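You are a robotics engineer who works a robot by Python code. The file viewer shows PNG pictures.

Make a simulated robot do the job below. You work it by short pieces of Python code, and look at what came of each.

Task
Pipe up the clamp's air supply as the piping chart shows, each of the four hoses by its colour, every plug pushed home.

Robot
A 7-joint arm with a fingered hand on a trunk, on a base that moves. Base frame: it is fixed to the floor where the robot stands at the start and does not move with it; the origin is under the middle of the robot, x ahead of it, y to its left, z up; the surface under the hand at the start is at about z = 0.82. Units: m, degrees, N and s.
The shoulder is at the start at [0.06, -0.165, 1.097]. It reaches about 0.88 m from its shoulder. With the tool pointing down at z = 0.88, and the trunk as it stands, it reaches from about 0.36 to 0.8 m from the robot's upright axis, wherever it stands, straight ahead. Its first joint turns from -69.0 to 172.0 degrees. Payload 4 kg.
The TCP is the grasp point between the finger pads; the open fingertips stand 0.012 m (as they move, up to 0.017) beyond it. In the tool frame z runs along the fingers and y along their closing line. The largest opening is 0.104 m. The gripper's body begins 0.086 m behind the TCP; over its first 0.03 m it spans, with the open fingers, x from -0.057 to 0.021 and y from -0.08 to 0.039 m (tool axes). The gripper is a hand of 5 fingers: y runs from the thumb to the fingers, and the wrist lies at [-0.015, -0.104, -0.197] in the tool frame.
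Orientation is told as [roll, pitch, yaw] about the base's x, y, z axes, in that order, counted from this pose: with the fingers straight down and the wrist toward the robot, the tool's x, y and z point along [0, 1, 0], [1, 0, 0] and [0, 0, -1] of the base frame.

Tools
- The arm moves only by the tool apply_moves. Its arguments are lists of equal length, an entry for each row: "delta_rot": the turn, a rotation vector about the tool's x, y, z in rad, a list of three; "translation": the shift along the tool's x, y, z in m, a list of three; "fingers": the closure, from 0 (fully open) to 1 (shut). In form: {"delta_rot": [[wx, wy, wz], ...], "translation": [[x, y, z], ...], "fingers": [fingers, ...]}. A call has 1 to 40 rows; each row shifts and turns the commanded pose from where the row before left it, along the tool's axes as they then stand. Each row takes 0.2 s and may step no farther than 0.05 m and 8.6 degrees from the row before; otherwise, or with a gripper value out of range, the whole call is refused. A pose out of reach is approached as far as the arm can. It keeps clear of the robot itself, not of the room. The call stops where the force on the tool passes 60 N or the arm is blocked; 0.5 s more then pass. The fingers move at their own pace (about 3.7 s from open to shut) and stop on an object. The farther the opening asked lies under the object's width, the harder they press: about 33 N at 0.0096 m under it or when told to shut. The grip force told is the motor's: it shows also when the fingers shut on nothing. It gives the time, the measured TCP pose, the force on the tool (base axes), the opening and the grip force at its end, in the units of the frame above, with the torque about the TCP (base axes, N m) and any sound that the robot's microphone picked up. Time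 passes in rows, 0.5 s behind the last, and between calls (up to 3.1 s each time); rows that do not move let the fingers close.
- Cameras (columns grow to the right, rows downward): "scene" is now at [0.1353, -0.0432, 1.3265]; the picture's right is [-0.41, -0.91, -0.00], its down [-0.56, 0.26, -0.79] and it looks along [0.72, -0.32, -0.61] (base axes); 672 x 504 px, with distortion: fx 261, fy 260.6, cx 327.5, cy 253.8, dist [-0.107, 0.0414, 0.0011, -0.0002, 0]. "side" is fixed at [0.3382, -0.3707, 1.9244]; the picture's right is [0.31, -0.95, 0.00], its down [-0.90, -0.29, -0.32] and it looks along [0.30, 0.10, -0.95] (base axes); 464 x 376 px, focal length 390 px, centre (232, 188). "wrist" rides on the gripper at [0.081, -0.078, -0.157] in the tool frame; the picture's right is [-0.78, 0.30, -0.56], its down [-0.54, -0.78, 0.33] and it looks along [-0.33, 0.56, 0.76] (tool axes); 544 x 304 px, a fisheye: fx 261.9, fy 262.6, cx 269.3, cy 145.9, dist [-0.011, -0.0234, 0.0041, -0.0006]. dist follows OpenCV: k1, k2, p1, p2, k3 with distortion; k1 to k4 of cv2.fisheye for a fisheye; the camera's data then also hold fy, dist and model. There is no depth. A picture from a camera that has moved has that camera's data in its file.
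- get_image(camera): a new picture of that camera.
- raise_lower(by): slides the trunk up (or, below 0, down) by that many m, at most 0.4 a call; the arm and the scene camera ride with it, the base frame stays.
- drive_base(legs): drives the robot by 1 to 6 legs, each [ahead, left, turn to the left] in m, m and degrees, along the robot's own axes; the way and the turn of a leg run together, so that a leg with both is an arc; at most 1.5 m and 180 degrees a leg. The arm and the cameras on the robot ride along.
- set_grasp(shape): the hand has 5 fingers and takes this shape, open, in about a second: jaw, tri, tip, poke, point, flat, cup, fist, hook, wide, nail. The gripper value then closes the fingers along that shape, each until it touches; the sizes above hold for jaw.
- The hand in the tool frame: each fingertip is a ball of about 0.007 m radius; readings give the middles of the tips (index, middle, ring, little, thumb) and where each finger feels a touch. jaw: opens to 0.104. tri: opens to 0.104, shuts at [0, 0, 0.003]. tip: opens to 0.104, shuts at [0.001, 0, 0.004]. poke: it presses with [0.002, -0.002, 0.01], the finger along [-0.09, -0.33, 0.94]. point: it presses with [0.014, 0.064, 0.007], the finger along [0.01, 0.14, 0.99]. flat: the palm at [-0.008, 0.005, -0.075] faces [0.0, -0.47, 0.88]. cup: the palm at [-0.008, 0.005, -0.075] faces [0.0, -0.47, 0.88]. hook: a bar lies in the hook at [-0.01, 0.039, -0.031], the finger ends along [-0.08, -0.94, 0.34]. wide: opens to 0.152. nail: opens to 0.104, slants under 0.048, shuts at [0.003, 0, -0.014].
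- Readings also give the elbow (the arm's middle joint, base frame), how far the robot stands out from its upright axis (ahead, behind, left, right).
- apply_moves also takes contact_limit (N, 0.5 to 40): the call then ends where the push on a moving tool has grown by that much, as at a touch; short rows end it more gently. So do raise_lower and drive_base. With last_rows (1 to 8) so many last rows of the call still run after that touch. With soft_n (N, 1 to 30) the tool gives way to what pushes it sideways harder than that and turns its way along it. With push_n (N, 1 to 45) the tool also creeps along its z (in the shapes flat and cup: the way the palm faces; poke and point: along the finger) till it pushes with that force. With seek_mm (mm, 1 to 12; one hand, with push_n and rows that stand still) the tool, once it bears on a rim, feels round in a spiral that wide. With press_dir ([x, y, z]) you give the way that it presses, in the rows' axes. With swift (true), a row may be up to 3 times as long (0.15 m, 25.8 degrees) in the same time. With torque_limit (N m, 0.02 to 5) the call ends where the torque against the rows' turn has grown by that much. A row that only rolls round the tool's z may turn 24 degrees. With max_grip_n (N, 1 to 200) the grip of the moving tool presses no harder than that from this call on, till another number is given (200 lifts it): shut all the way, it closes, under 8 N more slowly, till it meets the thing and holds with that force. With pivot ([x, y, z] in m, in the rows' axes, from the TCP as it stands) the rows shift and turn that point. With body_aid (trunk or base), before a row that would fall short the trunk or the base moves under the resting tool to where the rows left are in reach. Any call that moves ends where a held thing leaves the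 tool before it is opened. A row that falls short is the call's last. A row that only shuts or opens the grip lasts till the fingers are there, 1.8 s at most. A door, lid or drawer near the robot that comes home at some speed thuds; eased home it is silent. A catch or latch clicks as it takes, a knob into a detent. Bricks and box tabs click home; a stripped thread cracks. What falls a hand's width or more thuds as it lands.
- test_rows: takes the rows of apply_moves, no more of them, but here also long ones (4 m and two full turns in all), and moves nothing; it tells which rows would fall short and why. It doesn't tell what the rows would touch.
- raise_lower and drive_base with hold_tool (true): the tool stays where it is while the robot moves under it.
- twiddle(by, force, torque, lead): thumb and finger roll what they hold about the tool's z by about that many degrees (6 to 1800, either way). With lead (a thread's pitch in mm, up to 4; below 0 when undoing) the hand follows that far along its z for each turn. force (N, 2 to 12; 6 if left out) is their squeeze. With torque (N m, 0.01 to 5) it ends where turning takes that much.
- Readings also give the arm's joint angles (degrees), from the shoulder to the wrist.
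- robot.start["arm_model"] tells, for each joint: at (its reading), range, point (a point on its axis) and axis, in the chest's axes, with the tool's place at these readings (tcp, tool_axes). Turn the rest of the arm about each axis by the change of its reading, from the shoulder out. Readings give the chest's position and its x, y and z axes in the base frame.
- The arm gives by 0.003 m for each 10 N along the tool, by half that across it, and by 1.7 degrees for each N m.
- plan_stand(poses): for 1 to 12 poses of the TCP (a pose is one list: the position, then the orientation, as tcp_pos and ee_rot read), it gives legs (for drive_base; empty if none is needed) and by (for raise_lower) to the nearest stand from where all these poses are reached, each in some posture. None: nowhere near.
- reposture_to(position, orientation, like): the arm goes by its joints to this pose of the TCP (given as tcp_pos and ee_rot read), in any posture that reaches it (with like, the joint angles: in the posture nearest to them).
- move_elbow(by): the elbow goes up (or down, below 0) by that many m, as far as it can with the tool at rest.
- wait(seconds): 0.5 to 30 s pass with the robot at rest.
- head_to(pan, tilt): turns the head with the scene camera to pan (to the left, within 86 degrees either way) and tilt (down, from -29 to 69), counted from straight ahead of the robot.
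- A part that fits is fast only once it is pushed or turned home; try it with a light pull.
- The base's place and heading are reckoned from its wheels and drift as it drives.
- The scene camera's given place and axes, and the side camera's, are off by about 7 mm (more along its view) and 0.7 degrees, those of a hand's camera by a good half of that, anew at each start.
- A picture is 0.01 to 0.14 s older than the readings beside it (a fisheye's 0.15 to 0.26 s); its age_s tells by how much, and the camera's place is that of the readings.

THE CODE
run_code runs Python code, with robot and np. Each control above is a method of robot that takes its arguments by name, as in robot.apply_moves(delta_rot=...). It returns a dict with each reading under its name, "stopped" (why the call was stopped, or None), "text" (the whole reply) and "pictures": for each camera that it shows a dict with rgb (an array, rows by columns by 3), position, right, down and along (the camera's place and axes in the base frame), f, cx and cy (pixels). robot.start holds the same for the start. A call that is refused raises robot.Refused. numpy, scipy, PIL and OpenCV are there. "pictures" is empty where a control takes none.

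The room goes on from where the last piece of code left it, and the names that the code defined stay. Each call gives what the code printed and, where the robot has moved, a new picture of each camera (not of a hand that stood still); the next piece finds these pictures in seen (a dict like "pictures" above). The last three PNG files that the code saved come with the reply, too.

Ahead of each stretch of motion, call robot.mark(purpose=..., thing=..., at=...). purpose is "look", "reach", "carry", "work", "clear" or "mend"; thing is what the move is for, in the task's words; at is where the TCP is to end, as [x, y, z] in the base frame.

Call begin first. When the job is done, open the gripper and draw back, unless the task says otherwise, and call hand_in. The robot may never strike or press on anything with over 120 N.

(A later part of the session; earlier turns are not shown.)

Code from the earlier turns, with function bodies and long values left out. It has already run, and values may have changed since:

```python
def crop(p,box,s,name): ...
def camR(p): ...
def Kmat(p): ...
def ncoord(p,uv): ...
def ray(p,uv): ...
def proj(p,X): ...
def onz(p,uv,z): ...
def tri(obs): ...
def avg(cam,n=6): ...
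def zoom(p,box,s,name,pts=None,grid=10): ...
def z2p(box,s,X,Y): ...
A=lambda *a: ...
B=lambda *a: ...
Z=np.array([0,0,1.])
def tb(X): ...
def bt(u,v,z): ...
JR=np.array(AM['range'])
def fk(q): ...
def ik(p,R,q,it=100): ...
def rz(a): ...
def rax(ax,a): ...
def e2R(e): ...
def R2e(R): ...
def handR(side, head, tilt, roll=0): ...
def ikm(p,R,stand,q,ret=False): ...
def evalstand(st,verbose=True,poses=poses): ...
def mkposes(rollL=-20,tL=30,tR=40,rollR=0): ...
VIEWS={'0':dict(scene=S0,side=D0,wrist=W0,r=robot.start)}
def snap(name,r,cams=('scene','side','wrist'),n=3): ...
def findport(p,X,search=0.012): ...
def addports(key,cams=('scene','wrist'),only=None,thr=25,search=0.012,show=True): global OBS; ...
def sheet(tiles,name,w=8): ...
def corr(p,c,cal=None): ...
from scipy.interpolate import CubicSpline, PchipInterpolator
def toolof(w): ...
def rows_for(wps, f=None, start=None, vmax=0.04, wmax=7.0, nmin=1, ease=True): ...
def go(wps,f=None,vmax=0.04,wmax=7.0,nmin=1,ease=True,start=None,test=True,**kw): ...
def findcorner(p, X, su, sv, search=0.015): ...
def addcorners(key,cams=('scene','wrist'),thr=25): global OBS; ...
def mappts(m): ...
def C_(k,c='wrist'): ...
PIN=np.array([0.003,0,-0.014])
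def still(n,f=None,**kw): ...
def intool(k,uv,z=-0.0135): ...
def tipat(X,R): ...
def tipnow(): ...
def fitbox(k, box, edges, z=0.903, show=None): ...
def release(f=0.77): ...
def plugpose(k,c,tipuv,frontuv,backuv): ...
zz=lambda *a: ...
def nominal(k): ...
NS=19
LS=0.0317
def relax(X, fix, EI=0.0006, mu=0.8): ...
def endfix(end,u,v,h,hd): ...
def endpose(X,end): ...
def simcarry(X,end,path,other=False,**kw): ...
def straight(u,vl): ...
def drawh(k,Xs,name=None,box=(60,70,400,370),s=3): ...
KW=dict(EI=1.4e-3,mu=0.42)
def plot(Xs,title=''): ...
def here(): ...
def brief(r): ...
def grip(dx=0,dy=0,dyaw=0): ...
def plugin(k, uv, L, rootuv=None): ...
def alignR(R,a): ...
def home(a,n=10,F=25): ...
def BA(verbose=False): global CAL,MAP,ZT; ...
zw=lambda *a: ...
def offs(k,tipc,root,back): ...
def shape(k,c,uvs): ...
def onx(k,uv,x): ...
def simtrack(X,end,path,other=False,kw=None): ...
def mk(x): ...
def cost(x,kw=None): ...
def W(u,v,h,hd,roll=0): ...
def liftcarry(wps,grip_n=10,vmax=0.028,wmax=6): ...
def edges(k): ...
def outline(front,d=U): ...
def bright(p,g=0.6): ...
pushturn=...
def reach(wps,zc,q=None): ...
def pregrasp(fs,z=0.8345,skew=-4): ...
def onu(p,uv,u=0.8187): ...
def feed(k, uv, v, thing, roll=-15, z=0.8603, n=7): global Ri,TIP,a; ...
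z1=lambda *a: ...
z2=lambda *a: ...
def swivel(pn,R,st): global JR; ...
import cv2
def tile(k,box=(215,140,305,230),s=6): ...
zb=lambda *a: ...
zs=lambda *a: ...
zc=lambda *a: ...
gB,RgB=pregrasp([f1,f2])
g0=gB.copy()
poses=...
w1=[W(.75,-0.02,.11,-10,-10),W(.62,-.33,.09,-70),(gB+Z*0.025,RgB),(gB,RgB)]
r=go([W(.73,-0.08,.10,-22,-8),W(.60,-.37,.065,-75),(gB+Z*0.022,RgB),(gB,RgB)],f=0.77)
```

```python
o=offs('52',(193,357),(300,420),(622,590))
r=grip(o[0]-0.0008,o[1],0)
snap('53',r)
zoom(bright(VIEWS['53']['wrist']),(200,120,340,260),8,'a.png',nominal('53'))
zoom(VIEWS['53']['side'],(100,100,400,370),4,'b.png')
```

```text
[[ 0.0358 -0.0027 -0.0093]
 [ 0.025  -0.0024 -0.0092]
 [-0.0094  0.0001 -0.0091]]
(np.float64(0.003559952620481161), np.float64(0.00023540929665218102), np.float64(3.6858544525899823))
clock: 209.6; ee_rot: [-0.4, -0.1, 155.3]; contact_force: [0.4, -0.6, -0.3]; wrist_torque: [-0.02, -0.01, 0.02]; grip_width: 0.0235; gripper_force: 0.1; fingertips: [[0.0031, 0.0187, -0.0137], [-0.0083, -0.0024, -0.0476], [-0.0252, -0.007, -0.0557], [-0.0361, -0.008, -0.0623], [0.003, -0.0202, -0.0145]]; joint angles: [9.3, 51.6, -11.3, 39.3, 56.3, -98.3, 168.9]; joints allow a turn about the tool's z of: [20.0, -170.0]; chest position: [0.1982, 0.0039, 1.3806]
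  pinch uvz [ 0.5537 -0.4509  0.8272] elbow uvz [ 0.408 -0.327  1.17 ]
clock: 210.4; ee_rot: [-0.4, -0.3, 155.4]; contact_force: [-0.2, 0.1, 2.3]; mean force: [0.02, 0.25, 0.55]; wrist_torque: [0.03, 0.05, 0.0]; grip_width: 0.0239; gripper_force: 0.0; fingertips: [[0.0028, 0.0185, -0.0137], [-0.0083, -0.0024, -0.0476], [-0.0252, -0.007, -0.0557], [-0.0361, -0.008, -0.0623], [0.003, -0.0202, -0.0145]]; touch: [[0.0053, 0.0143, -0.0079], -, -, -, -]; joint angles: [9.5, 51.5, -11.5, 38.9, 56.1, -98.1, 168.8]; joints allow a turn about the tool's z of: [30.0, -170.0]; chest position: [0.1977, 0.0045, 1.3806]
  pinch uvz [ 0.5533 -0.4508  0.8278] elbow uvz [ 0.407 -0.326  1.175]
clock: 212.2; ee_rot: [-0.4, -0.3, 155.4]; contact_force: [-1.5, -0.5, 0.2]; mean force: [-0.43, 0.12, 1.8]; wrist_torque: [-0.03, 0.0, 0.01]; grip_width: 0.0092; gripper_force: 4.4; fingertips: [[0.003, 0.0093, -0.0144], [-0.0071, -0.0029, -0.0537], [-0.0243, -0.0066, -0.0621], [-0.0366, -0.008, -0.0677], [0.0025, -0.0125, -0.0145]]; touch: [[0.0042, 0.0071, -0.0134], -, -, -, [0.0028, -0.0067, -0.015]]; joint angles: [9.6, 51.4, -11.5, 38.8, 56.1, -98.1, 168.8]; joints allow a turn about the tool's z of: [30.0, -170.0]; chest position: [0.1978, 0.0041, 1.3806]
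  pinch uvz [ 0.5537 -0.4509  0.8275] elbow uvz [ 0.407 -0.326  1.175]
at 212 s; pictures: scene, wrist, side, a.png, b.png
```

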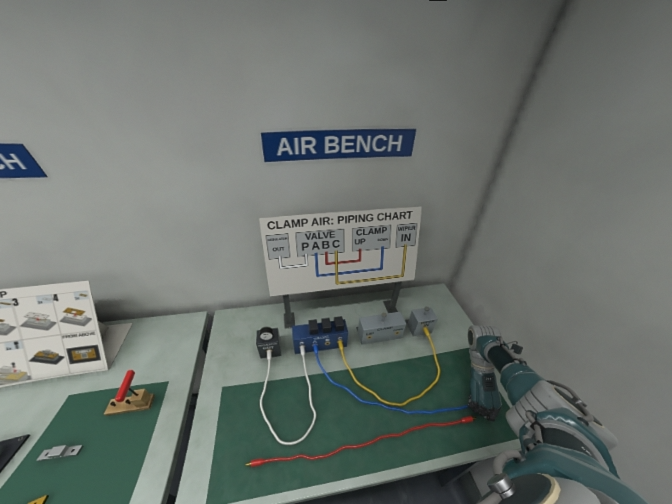

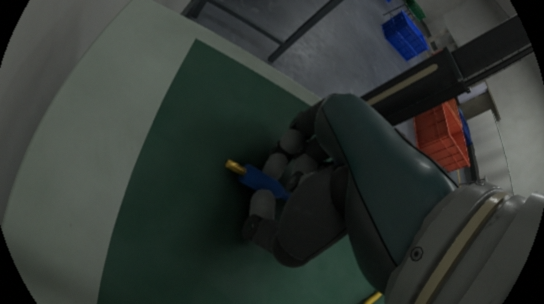

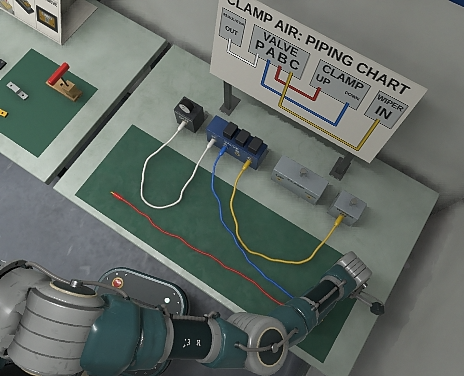

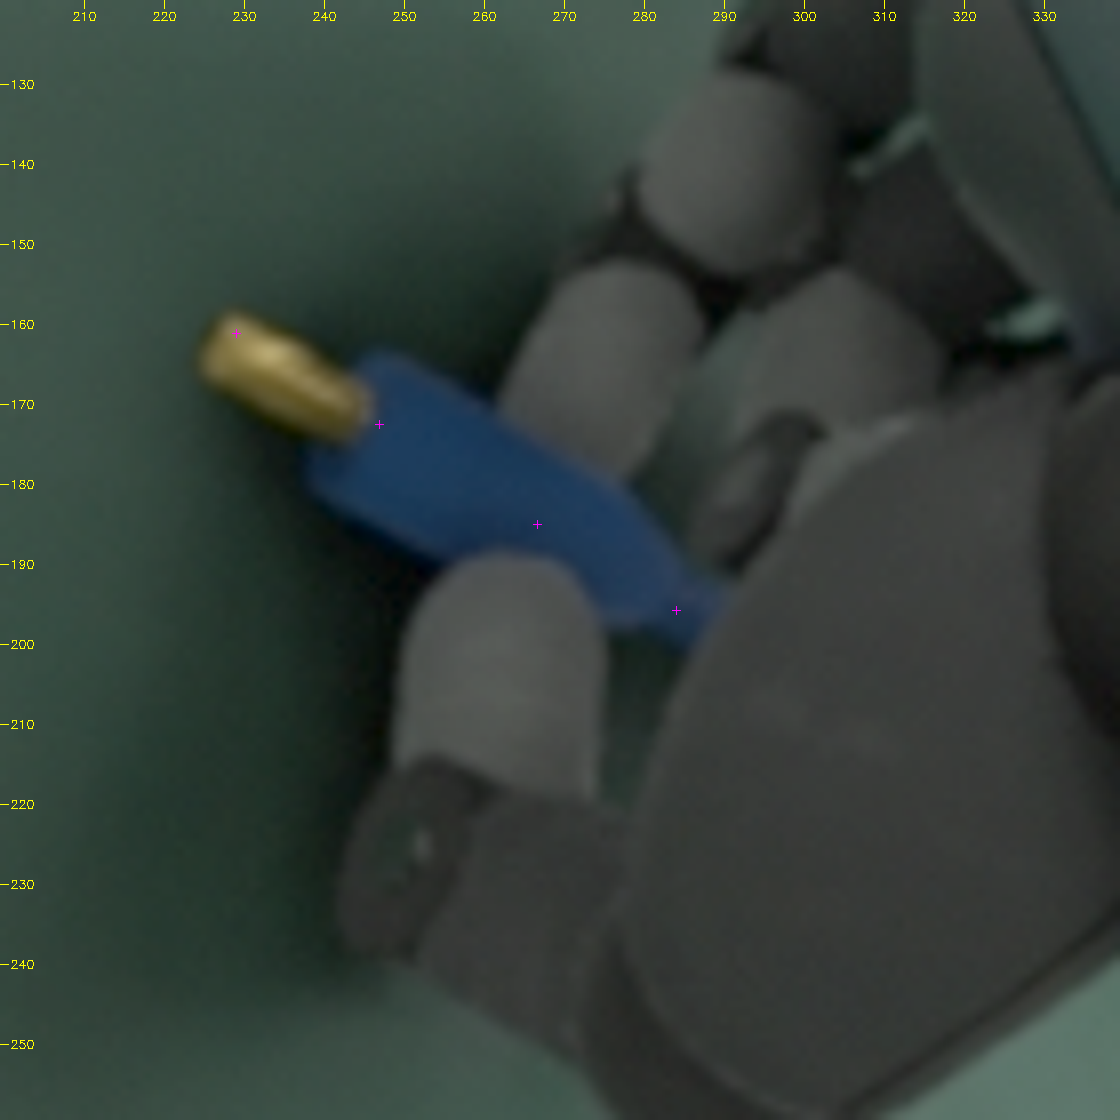

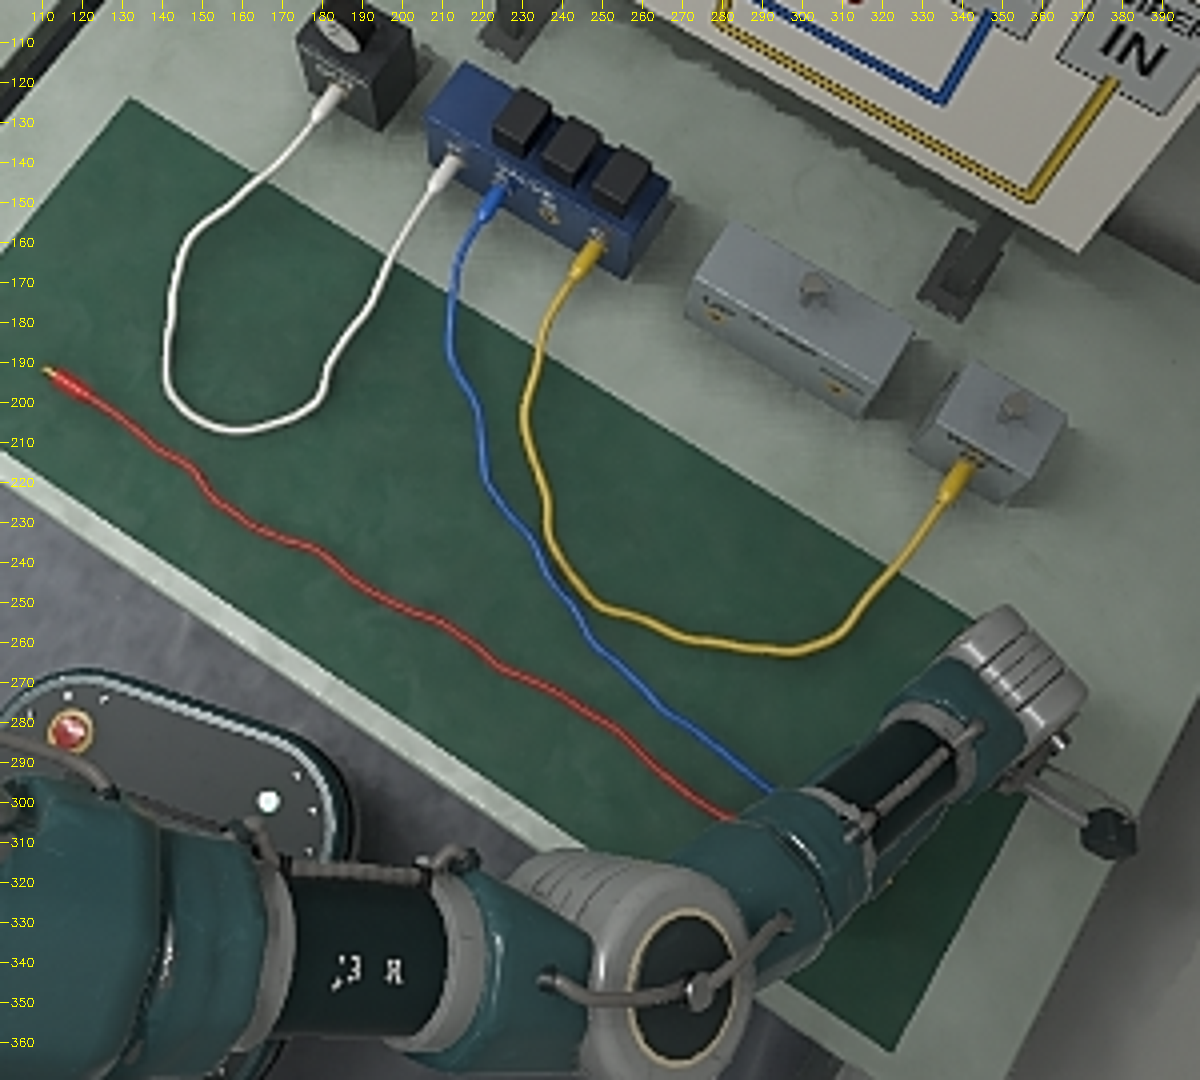

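```python
t0=intool('53',zw(237,350),-0.0136);L=t0[0]-0.003;print(t0,L)
print(NS)
zs=lambda *a:z2p((100,100),4,*a)
Xred=shape('53','side',[zs(*u) for u in [(54,374),(95,396),(130,420),(160,450),(193,468),(215,500),(260,531),(315,551),(360,590),(440,623),(500,668),(545,686),(620,732),(680,790),(735,820),(766,843)]])
pts=[(498,190),(484,218),(460,258),(450,345),(476,405),(488,485),(530,540),(592,642),(670,714),(775,790),(830,840),(874,869)]
hs=[.86,.86,.85,.83]+[.824]*8
Pb=np.array([tb(onz(C_('53','side'),zs(*u),h)) for u,h in zip(pts,hs)]);s=np.r_[0,np.cumsum(np.linalg.norm(np.diff(Pb,axis=0),axis=1))];print(s[-1],Pb)
Xb=PchipInterpolator(s,Pb)(np.linspace(0,s[-1],NS+1));Xb[:,2]-=0.8241
Yel=np.array([tb(onz(C_('53','side'),zs(*u),h)) for u,h in zip([(597,243),(575,280),(545,325),(526,420),(547,495),(555,555),(600,607),(680,638),(790,652),(840,630),(900,560),(945,500),(968,465)],[.86,.86,.85,.83]+[.824]*5+[.828,.845,.86,.86])]);print(Yel)
```

```text
[ 0.0338 -0.0022 -0.0136] 0.030824490375750174
19
len 0.614595335026613
0.6096341603720554 [[ 0.8163  0.0066  0.86  ]
 [ 0.7917  0.0028  0.86  ]
 [ 0.7588  0.0025  0.85  ]
 [ 0.7035 -0.0248  0.83  ]
 [ 0.6769 -0.0653  0.824 ]
 [ 0.6315 -0.1059  0.824 ]
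 [ 0.6143 -0.1532  0.824 ]
 [ 0.5773 -0.229   0.824 ]
 [ 0.565  -0.3005  0.824 ]
 [ 0.5607 -0.3868  0.824 ]
 [ 0.5528 -0.4344  0.824 ]
 [ 0.5527 -0.4683  0.824 ]]
[[ 0.8206 -0.0778  0.86  ]
 [ 0.7872 -0.0798  0.86  ]
 [ 0.749  -0.0786  0.85  ]
 [ 0.6859 -0.1032  0.83  ]
 [ 0.6486 -0.1456  0.824 ]
 [ 0.615  -0.174   0.824 ]
 [ 0.6011 -0.2206  0.824 ]
 [ 0.6133 -0.2792  0.824 ]
 [ 0.647  -0.3488  0.824 ]
 [ 0.6785 -0.3703  0.828 ]
 [ 0.74   -0.3799  0.845 ]
 [ 0.79   -0.3844  0.86  ]
 [ 0.8211 -0.386   0.86  ]]
at 212 s; pictures: none, as the robot has not moved
```

```python
Xb[0]=[0.8187,0.002,0.036];Xb[1]=[0.8187-LS,0.002,0.036]
Xb=relax(Xb,{0:Xb[0],1:Xb[1]},**KW)
T=[]
paths={'a':[(.57,-.445,.05,-90),(.68,-.38,.10,-50),(.75,-.29,.08,-5),(.80,-.284,.036,0)],
       'b':[(.57,-.445,.05,-90),(.70,-.41,.10,-55),(.755,-.30,.08,-8),(.80,-.284,.036,0)],
       'c':[(.57,-.445,.05,-90),(.69,-.39,.15,-50),(.755,-.29,.11,-5),(.80,-.284,.036,0)]}
for n,pa in paths.items():
    Xs,al=simtrack(Xb,'R',pa,other=True);im=plot(Xs,n+' min u %.3f'%al[:,:,0].min())
    f=lambda P:np.c_[(0.42-P[:,1])*1000,(0.87-P[:,0])*1000].astype(np.int32);cv2.polylines(im,[f(Yel)],False,(220,200,0),3);T.append(im)
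sheet(T,'a.png',1)
```

```text
at 212 s; pictures: a.png
```

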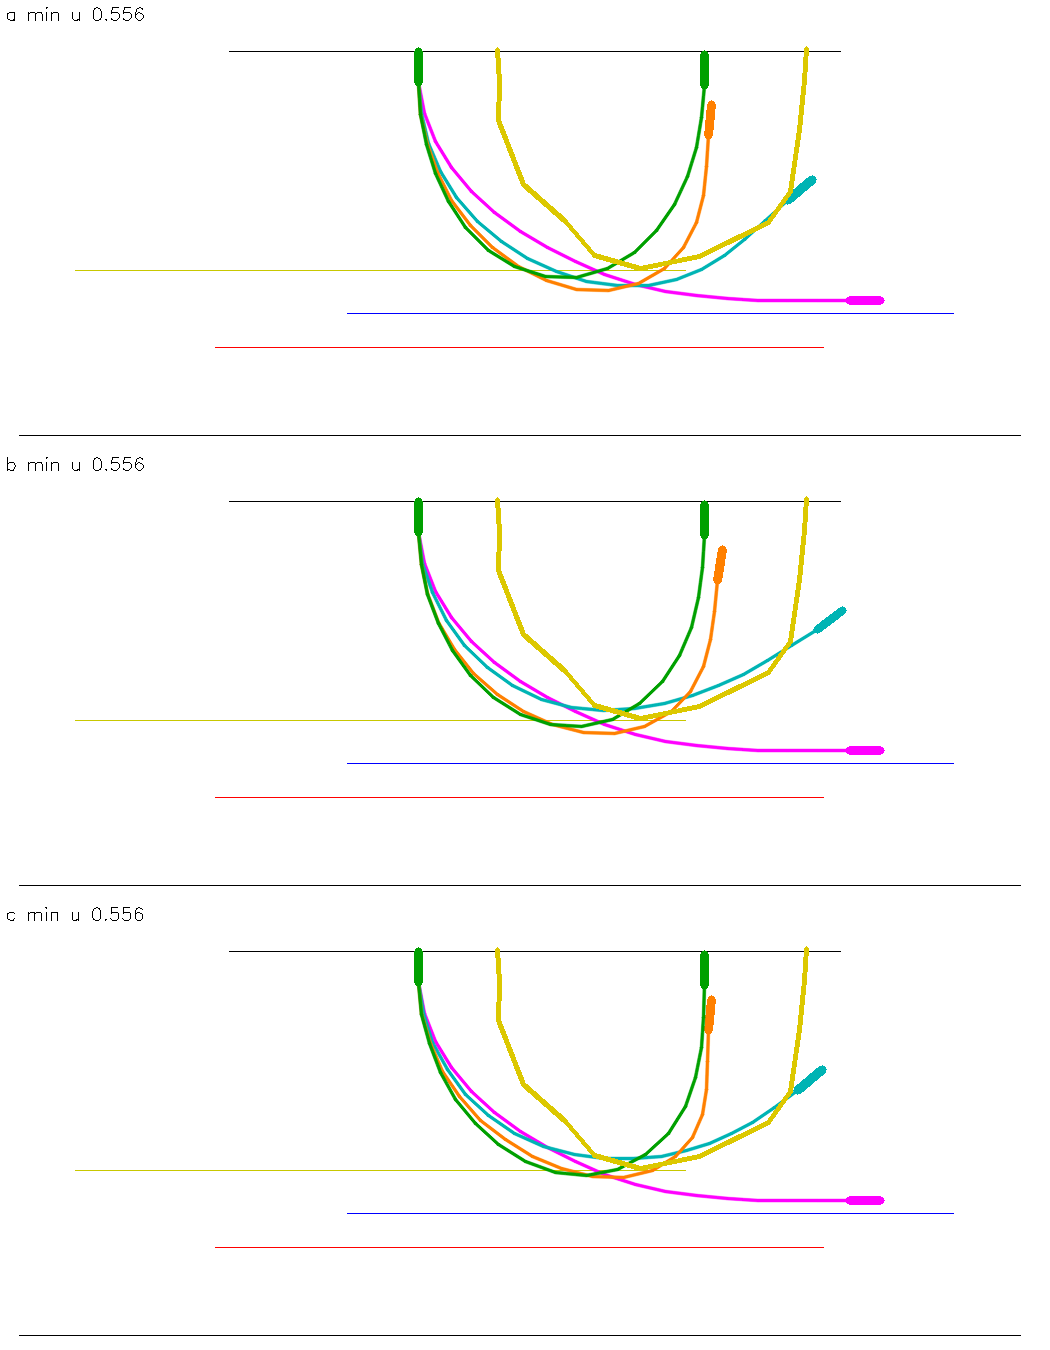

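```python
TIP=np.array([0.0365,-0.004,-0.0136]);Ri=handR(1,-4,0,-15)
end=tipat(bt(0.80,-0.285,0.8608),Ri)
robot.mark(purpose='carry',thing='blue hose, right plug to clamp DOWN',at=(end[0]-Ri@PIN).tolist())
r=liftcarry([W(.572,-.445,.05,-88),W(.68,-.38,.10,-52),W(.745,-.295,.08,-10,-10),end],9)
snap('54',r)
zoom(bright(VIEWS['54']['wrist']),(200,120,340,260),8,'a.png')
zoom(bright(VIEWS['54']['wrist']),(40,0,380,304),4,'b.png')
```

```text
20 rows
clock: 216.8; ee_rot: [0.4, 14.8, -108.4]; contact_force: [-0.1, -0.3, -0.5]; wrist_torque: [-0.02, -0.03, 0.02]; grip_width: 0.0077; gripper_force: 9.7; fingertips: [[0.0036, 0.0105, -0.0135], [-0.008, -0.0023, -0.0578], [-0.0253, -0.0049, -0.0652], [-0.0365, -0.0045, -0.0699], [0.0025, -0.0125, -0.0145]]; touch: [[0.0033, 0.0048, -0.0137], -, -, -, [0.003, -0.0084, -0.0137]]; joint angles: [23.2, 49.5, -35.2, 66.7, 35.9, -80.5, 116.4]; joints allow a turn about the tool's z of: [50.0, -80.0]; chest position: [0.1976, 0.0045, 1.3813]
  pinch uvz [ 0.7643 -0.2861  0.8602] elbow uvz [ 0.453 -0.301  1.176]
at 217 s; pictures: scene, wrist, side, a.png, b.png
```

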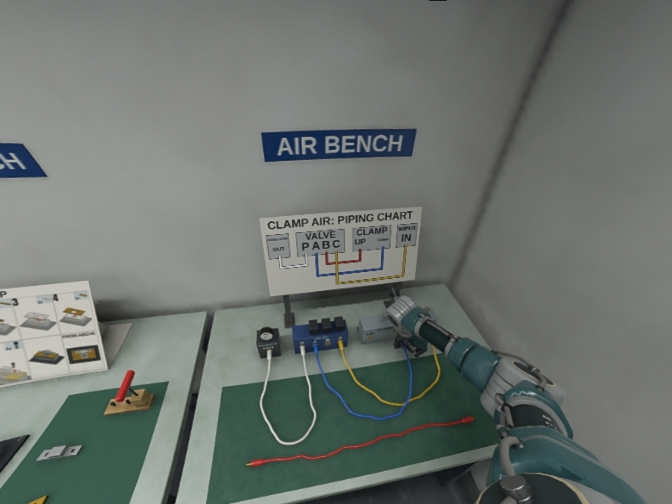

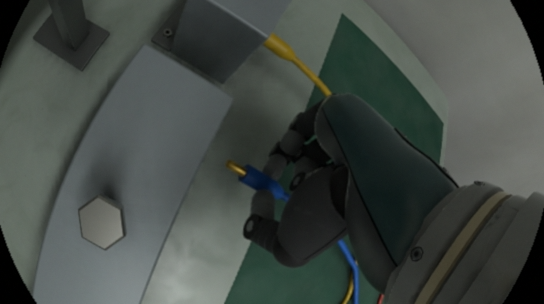

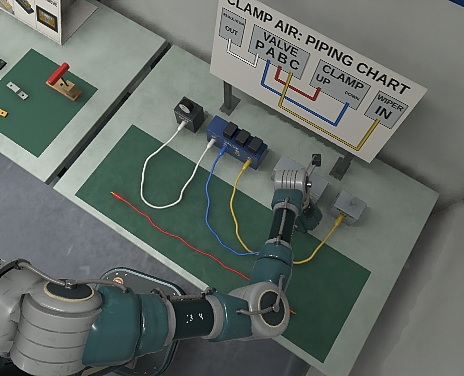

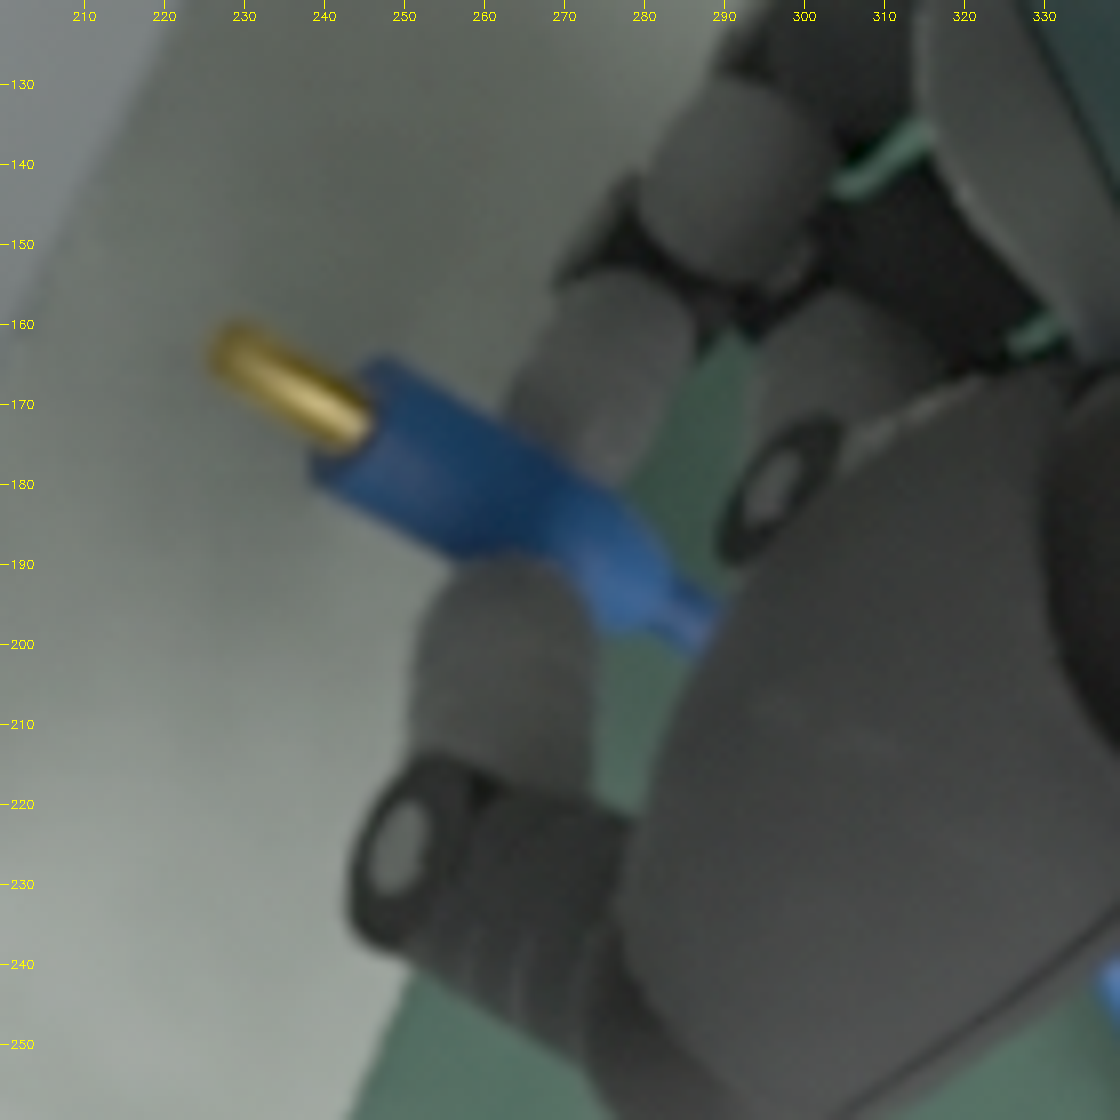

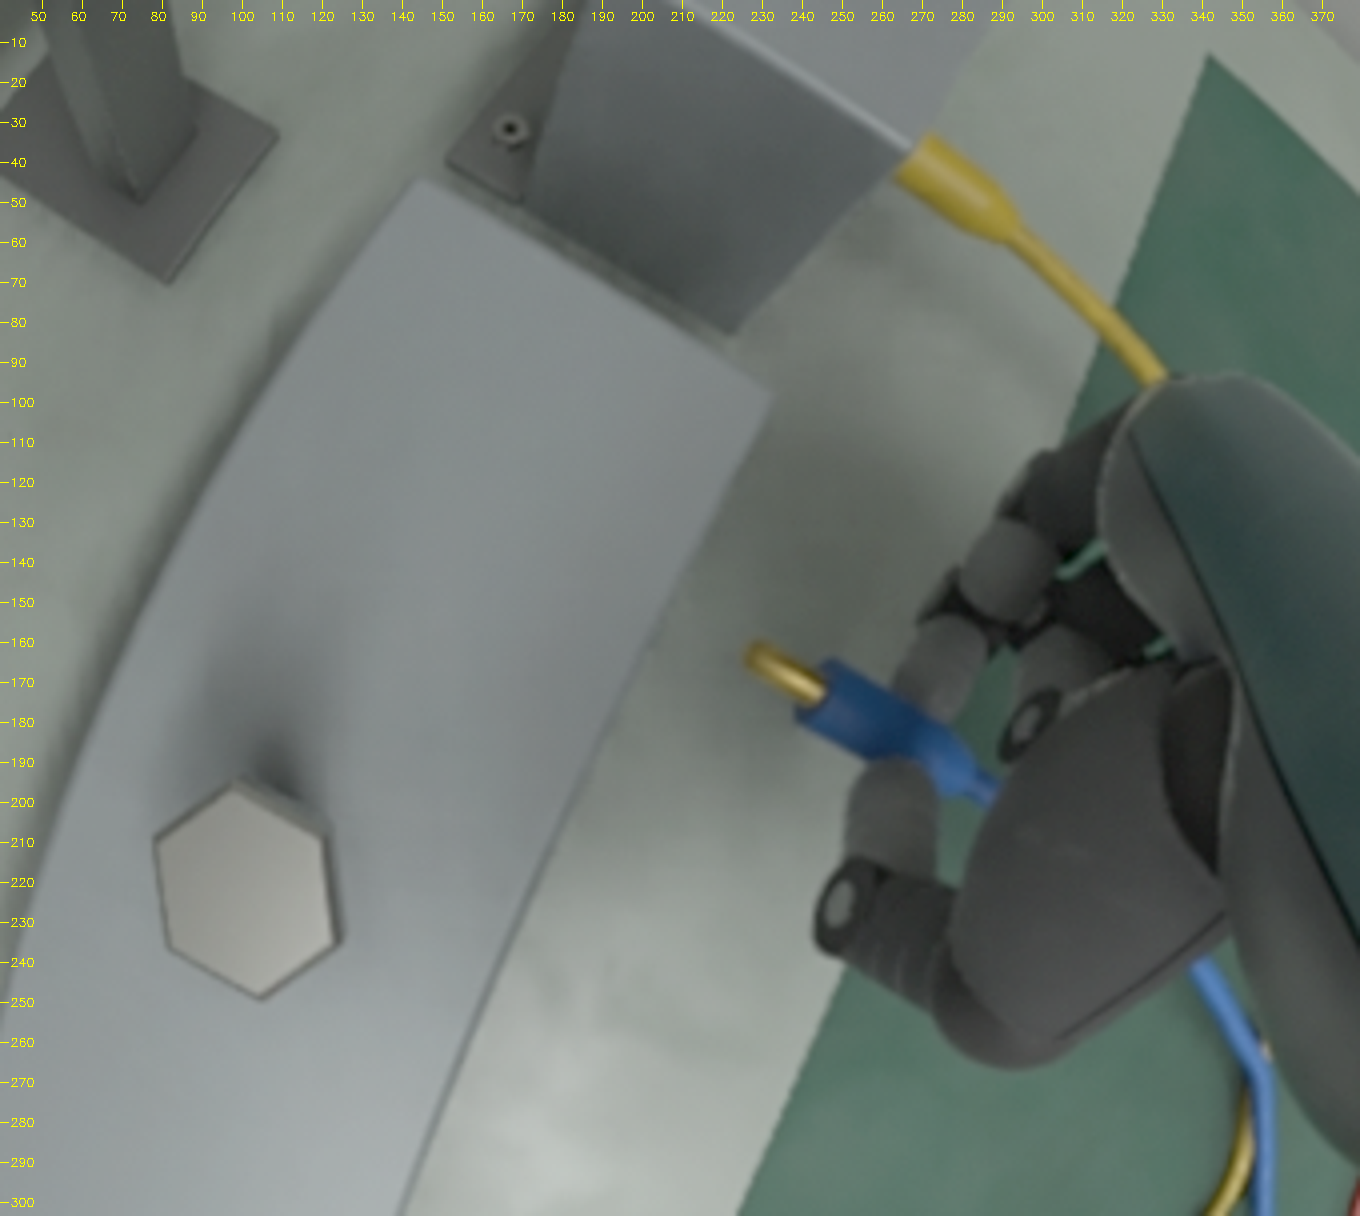

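```python
zb=lambda *a:z2p((40,0),4,*a)
k='54'
print('cam',tb(ray(C_(k),(200,200))[0]))
for n,uv,z in [('INbody',(925,165),.860),('INboot',(1015,233),.860),('corner',(777,394),.903),('back',(419,174),.903),('rod',(247,890),.903),('rod',(247,890),.93),('rod',(247,890),.94),('edge',(515,935),.903),('edge',(405,1210),.903),('wiper bottom',(732,336),.82),('wiper top',(915,153),.903)]:
    print(n,tb(onz(C_(k),zb(*uv),z)))
X,a_=plugin(k,zw(241,352),L,zw(352,420))
p,R=toolof(VIEWS[k]['wrist']);print(tb(p+R@X),tb(onz(C_(k),zw(241,352),.860)),tb(onz(C_(k),zw(352,420),.860)),tb(onz(C_(k),zw(665,605),.860)))
```

```text
cam [ 0.8382 -0.2524  1.0218]
INbody [ 0.8082 -0.3879  0.86  ]
INboot [ 0.785  -0.3871  0.86  ]
corner [ 0.8187 -0.3077  0.903 ]
back [ 0.8727 -0.3082  0.903 ]
rod [ 0.8485 -0.226   0.903 ]
rod [ 0.8462 -0.232   0.93  ]
rod [ 0.8453 -0.2342  0.94  ]
edge [ 0.8187 -0.2355  0.903 ]
edge [ 0.8186 -0.1975  0.903 ]
wiper bottom [ 0.8197 -0.3524  0.82  ]
wiper top [ 0.8183 -0.3527  0.903 ]
tip centre [ 0.0338 -0.0028 -0.0148] yaw -1.5 pitch(+down) -2.2 | level: [ 0.0334 -0.0022 -0.0136] [ 0.0224 -0.002  -0.0136]
[ 0.7948 -0.2862  0.8621] [ 0.7942 -0.2866  0.86  ] [ 0.7831 -0.286   0.86  ] [ 0.7493 -0.2843  0.86  ]
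at 217 s; pictures: none, as the robot has not moved
```

```python
r,t=feed('54',zw(241,352),-0.2839,'blue plug into clamp DOWN',roll=-15,z=0.8605)
snap('55',r,cams=('wrist',))
zoom(bright(VIEWS['55']['wrist']),(160,60,360,280),5,'a.png')
```

```text
tip centre [ 0.0338 -0.0028 -0.0148] yaw -1.5 pitch(+down) -2.2 | level: [ 0.0334 -0.0022 -0.0136] 
4 rows
clock: 217.9; ee_rot: [-1.9, 15.2, -107.7]; contact_force: [-0.4, 0.3, -0.2]; wrist_torque: [0.01, 0.02, 0.01]; grip_width: 0.0068; gripper_force: 10.4; fingertips: [[0.0031, 0.0099, -0.0143], [-0.008, -0.0023, -0.0578], [-0.0253, -0.0049, -0.0652], [-0.0365, -0.0045, -0.0699], [0.0025, -0.0125, -0.0145]]; touch: [[0.0027, 0.0052, -0.0126], -, -, -, [0.0035, -0.0078, -0.0141]]; joint angles: [28.3, 46.5, -36.2, 59.5, 35.7, -80.9, 110.8]; joints allow a turn about the tool's z of: [40.0, -80.0]; chest position: [0.1999, 0.0028, 1.3808]
  pinch uvz [ 0.782  -0.2839  0.8596] elbow uvz [ 0.474 -0.285  1.172]
  err mm [-1.   1.1 -1.1] deg [ 0.23 -0.05 -0.14]
  tip [ 0.8155 -0.2829  0.8594]
clock: 219.5; ee_rot: [-1.8, 15.1, -107.8]; contact_force: [-5.5, 0.7, -0.8]; mean force: [-2.08, 0.35, -0.32]; wrist_torque: [0.01, -0.04, -0.03]; grip_width: 0.0067; gripper_force: 10.0; fingertips: [[0.0032, 0.0102, -0.0128], [-0.008, -0.0023, -0.0578], [-0.0253, -0.0049, -0.0652], [-0.0365, -0.0045, -0.0699], [0.0022, -0.0137, -0.0152]]; touch: [[0.0027, 0.0047, -0.0131], -, -, -, [0.0026, -0.0077, -0.0139]]; joint angles: [30.3, 45.1, -36.5, 56.2, 35.1, -80.3, 109.4]; joints allow a turn about the tool's z of: [30.0, -80.0]; chest position: [0.1983, 0.0042, 1.3813]
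  pinch uvz [ 0.7916 -0.2846  0.8589] elbow uvz [ 0.482 -0.276  1.173]
[-5.4963 -0.7282 -0.8   ]
  tip [ 0.8251 -0.2836  0.8587]
at 220 s; pictures: scene, wrist, side, a.png
```

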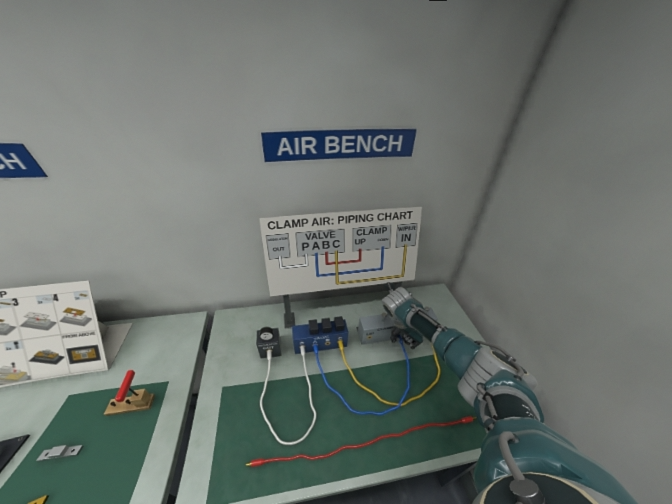

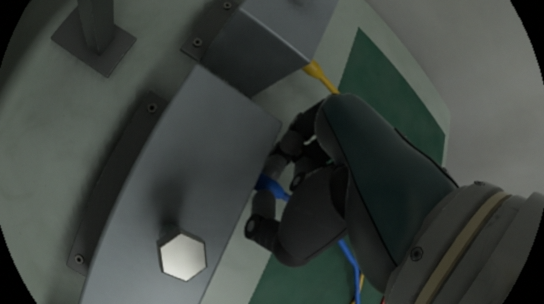

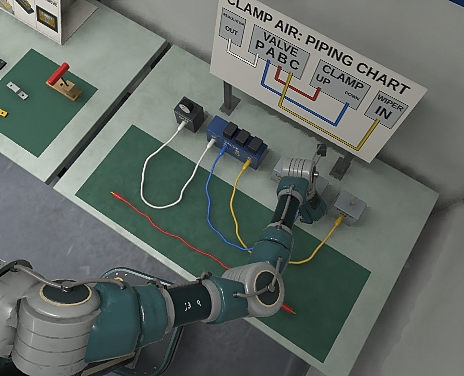

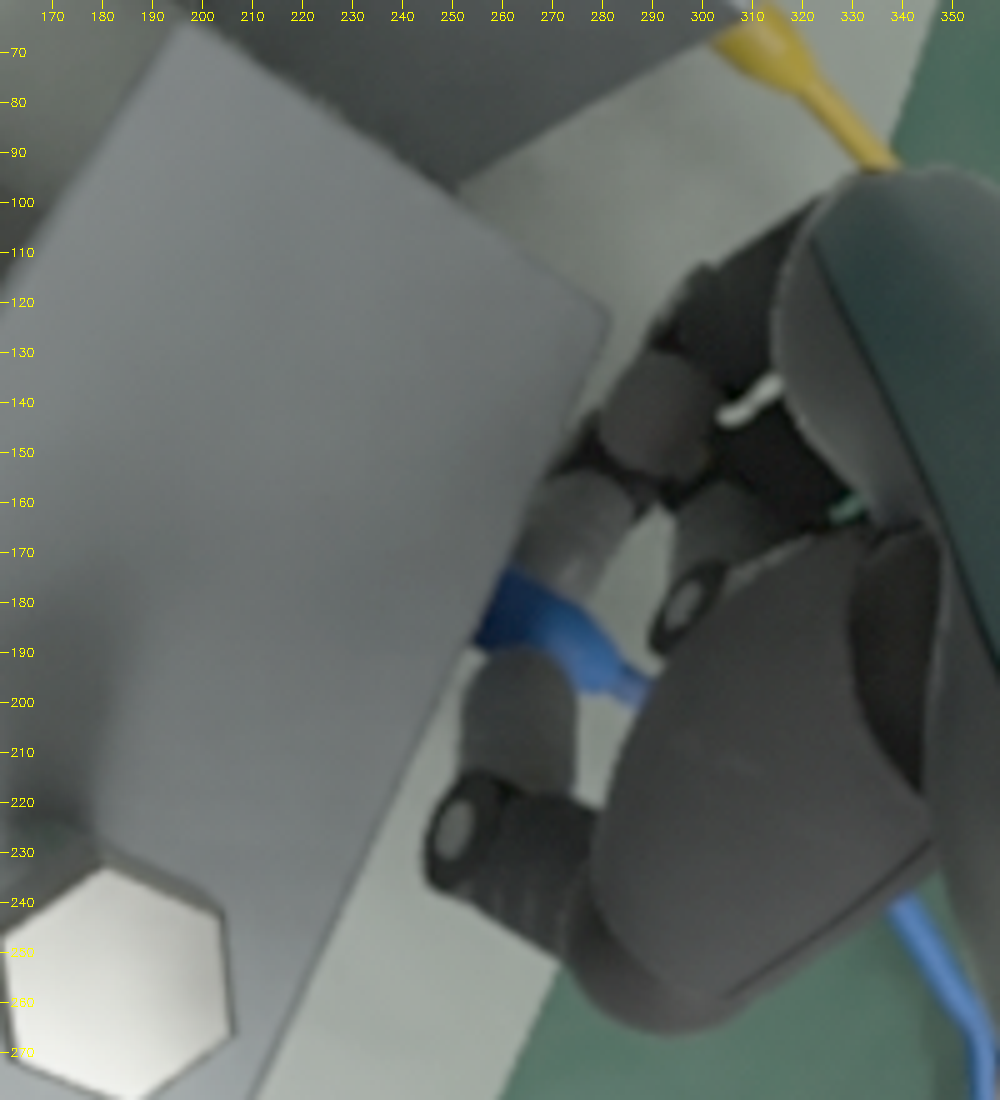

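```python
z5=lambda *a:z2p((160,60),5,*a)
print('55',tb(onz(C_('55'),z5(612,318),.903)),tb(onz(C_('55'),z5(617,680),.860)),tb(onz(C_('55'),z5(495,608),.860)),'IN boot',tb(onz(C_('55'),z5(808,85),.860)))
print('49',tb(onz(C_('49'),z5(455,637),.903)),tb(onz(C_('49'),z5(628,672),.860)),'P boot',tb(onz(C_('49'),z5(440,917),.860)))
print('50',tb(onz(C_('50'),z5(405,865),.903)),tb(onz(C_('50'),z5(630,668),.860)),'P boot',tb(onz(C_('50'),z5(466,940),.860)))
sheet([tile(k,(230,150,310,230),7) for k in ('48','49','50','54','55')],'a.png',3)
```

```text
55 [ 0.8193 -0.3071  0.903 ] [ 0.7762 -0.2828  0.86  ] [ 0.7981 -0.2833  0.86  ] IN boot [ 0.7854 -0.386   0.86  ]
49 [0.8188 0.016  0.903 ] [0.7726 0.0023 0.86  ] P boot [0.7849 0.0444 0.86  ]
50 [0.8203 0.0377 0.903 ] [ 0.7786 -0.0001  0.86  ] P boot [0.7853 0.0447 0.86  ]
at 220 s; pictures: a.png
```

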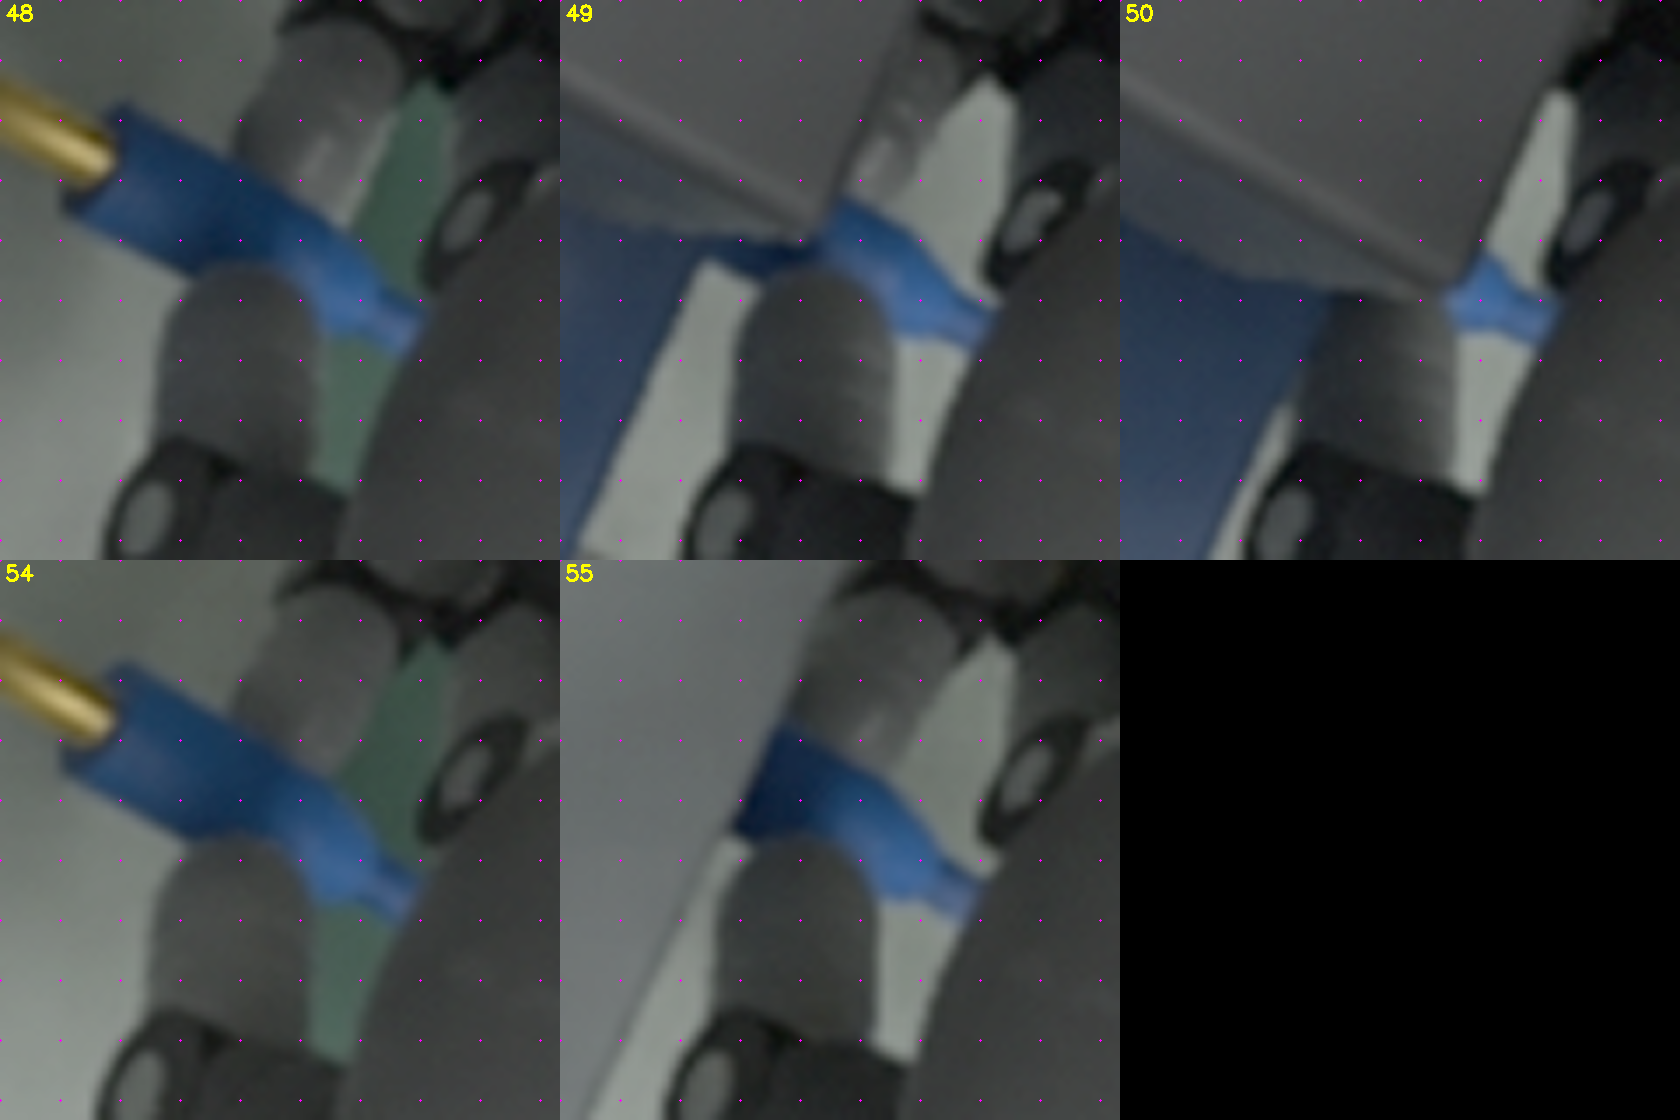

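```python
r,ok=pushturn(22,10,-4,0.003,0.0005,m=6);print(ok)
snap('56',r)
zoom(bright(VIEWS['56']['wrist']),(160,60,360,280),5,'a.png')
```

```text
clock: 221.7; ee_rot: [-1.9, 15.0, -111.8]; contact_force: [-17.2, 3.1, 1.7]; mean force: [-15.33, 2.8, 1.41]; wrist_torque: [-0.03, -0.24, -0.1]; grip_width: 0.0064; gripper_force: 21.6; fingertips: [[0.0033, 0.0103, -0.014], [-0.008, -0.0023, -0.0578], [-0.0253, -0.0049, -0.0652], [-0.0365, -0.0045, -0.0699], [-0.0007, -0.0109, -0.017]]; touch: [[0.0026, 0.0056, -0.0135], -, -, -, [-0.0011, -0.0069, -0.0158]]; joint angles: [34.8, 41.6, -36.6, 48.4, 33.6, -80.4, 109.7]; joints allow a turn about the tool's z of: [20.0, -80.0]; chest position: [0.1946, 0.0049, 1.3807]; heard: snap
  pinch uvz [ 0.8045 -0.284   0.8595] elbow uvz [ 0.5   -0.254  1.177]
  tip [ 0.838  -0.2853  0.8594]
  F [-17.4  -1.4   1.7] T [ 0.03 -0.24 -0.1 ]
clock: 223.5; ee_rot: [-1.4, 15.3, -111.2]; contact_force: [6.1, -1.1, 0.4]; mean force: [5.71, -1.92, 0.73]; wrist_torque: [0.02, 0.04, 0.09]; grip_width: 0.0063; gripper_force: 12.2; fingertips: [[0.0034, 0.0087, -0.0146], [-0.008, -0.0023, -0.0578], [-0.0253, -0.0049, -0.0652], [-0.0365, -0.0045, -0.0699], [0.0039, -0.0132, -0.0149]]; touch: [[0.0014, 0.0048, -0.0125], -, -, -, [0.0052, -0.0077, -0.0142]]; joint angles: [31.6, 43.9, -35.5, 54.2, 34.4, -81.3, 111.3]; joints allow a turn about the tool's z of: [30.0, -80.0]; chest position: [0.1999, 0.0033, 1.3799]
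  pinch uvz [ 0.7989 -0.2835  0.8611] elbow uvz [ 0.487 -0.271  1.175]
  tip [ 0.8324 -0.2845  0.8611]
  F [6.2 0.5 0.4]
True
at 224 s; pictures: scene, wrist, side, a.png
```

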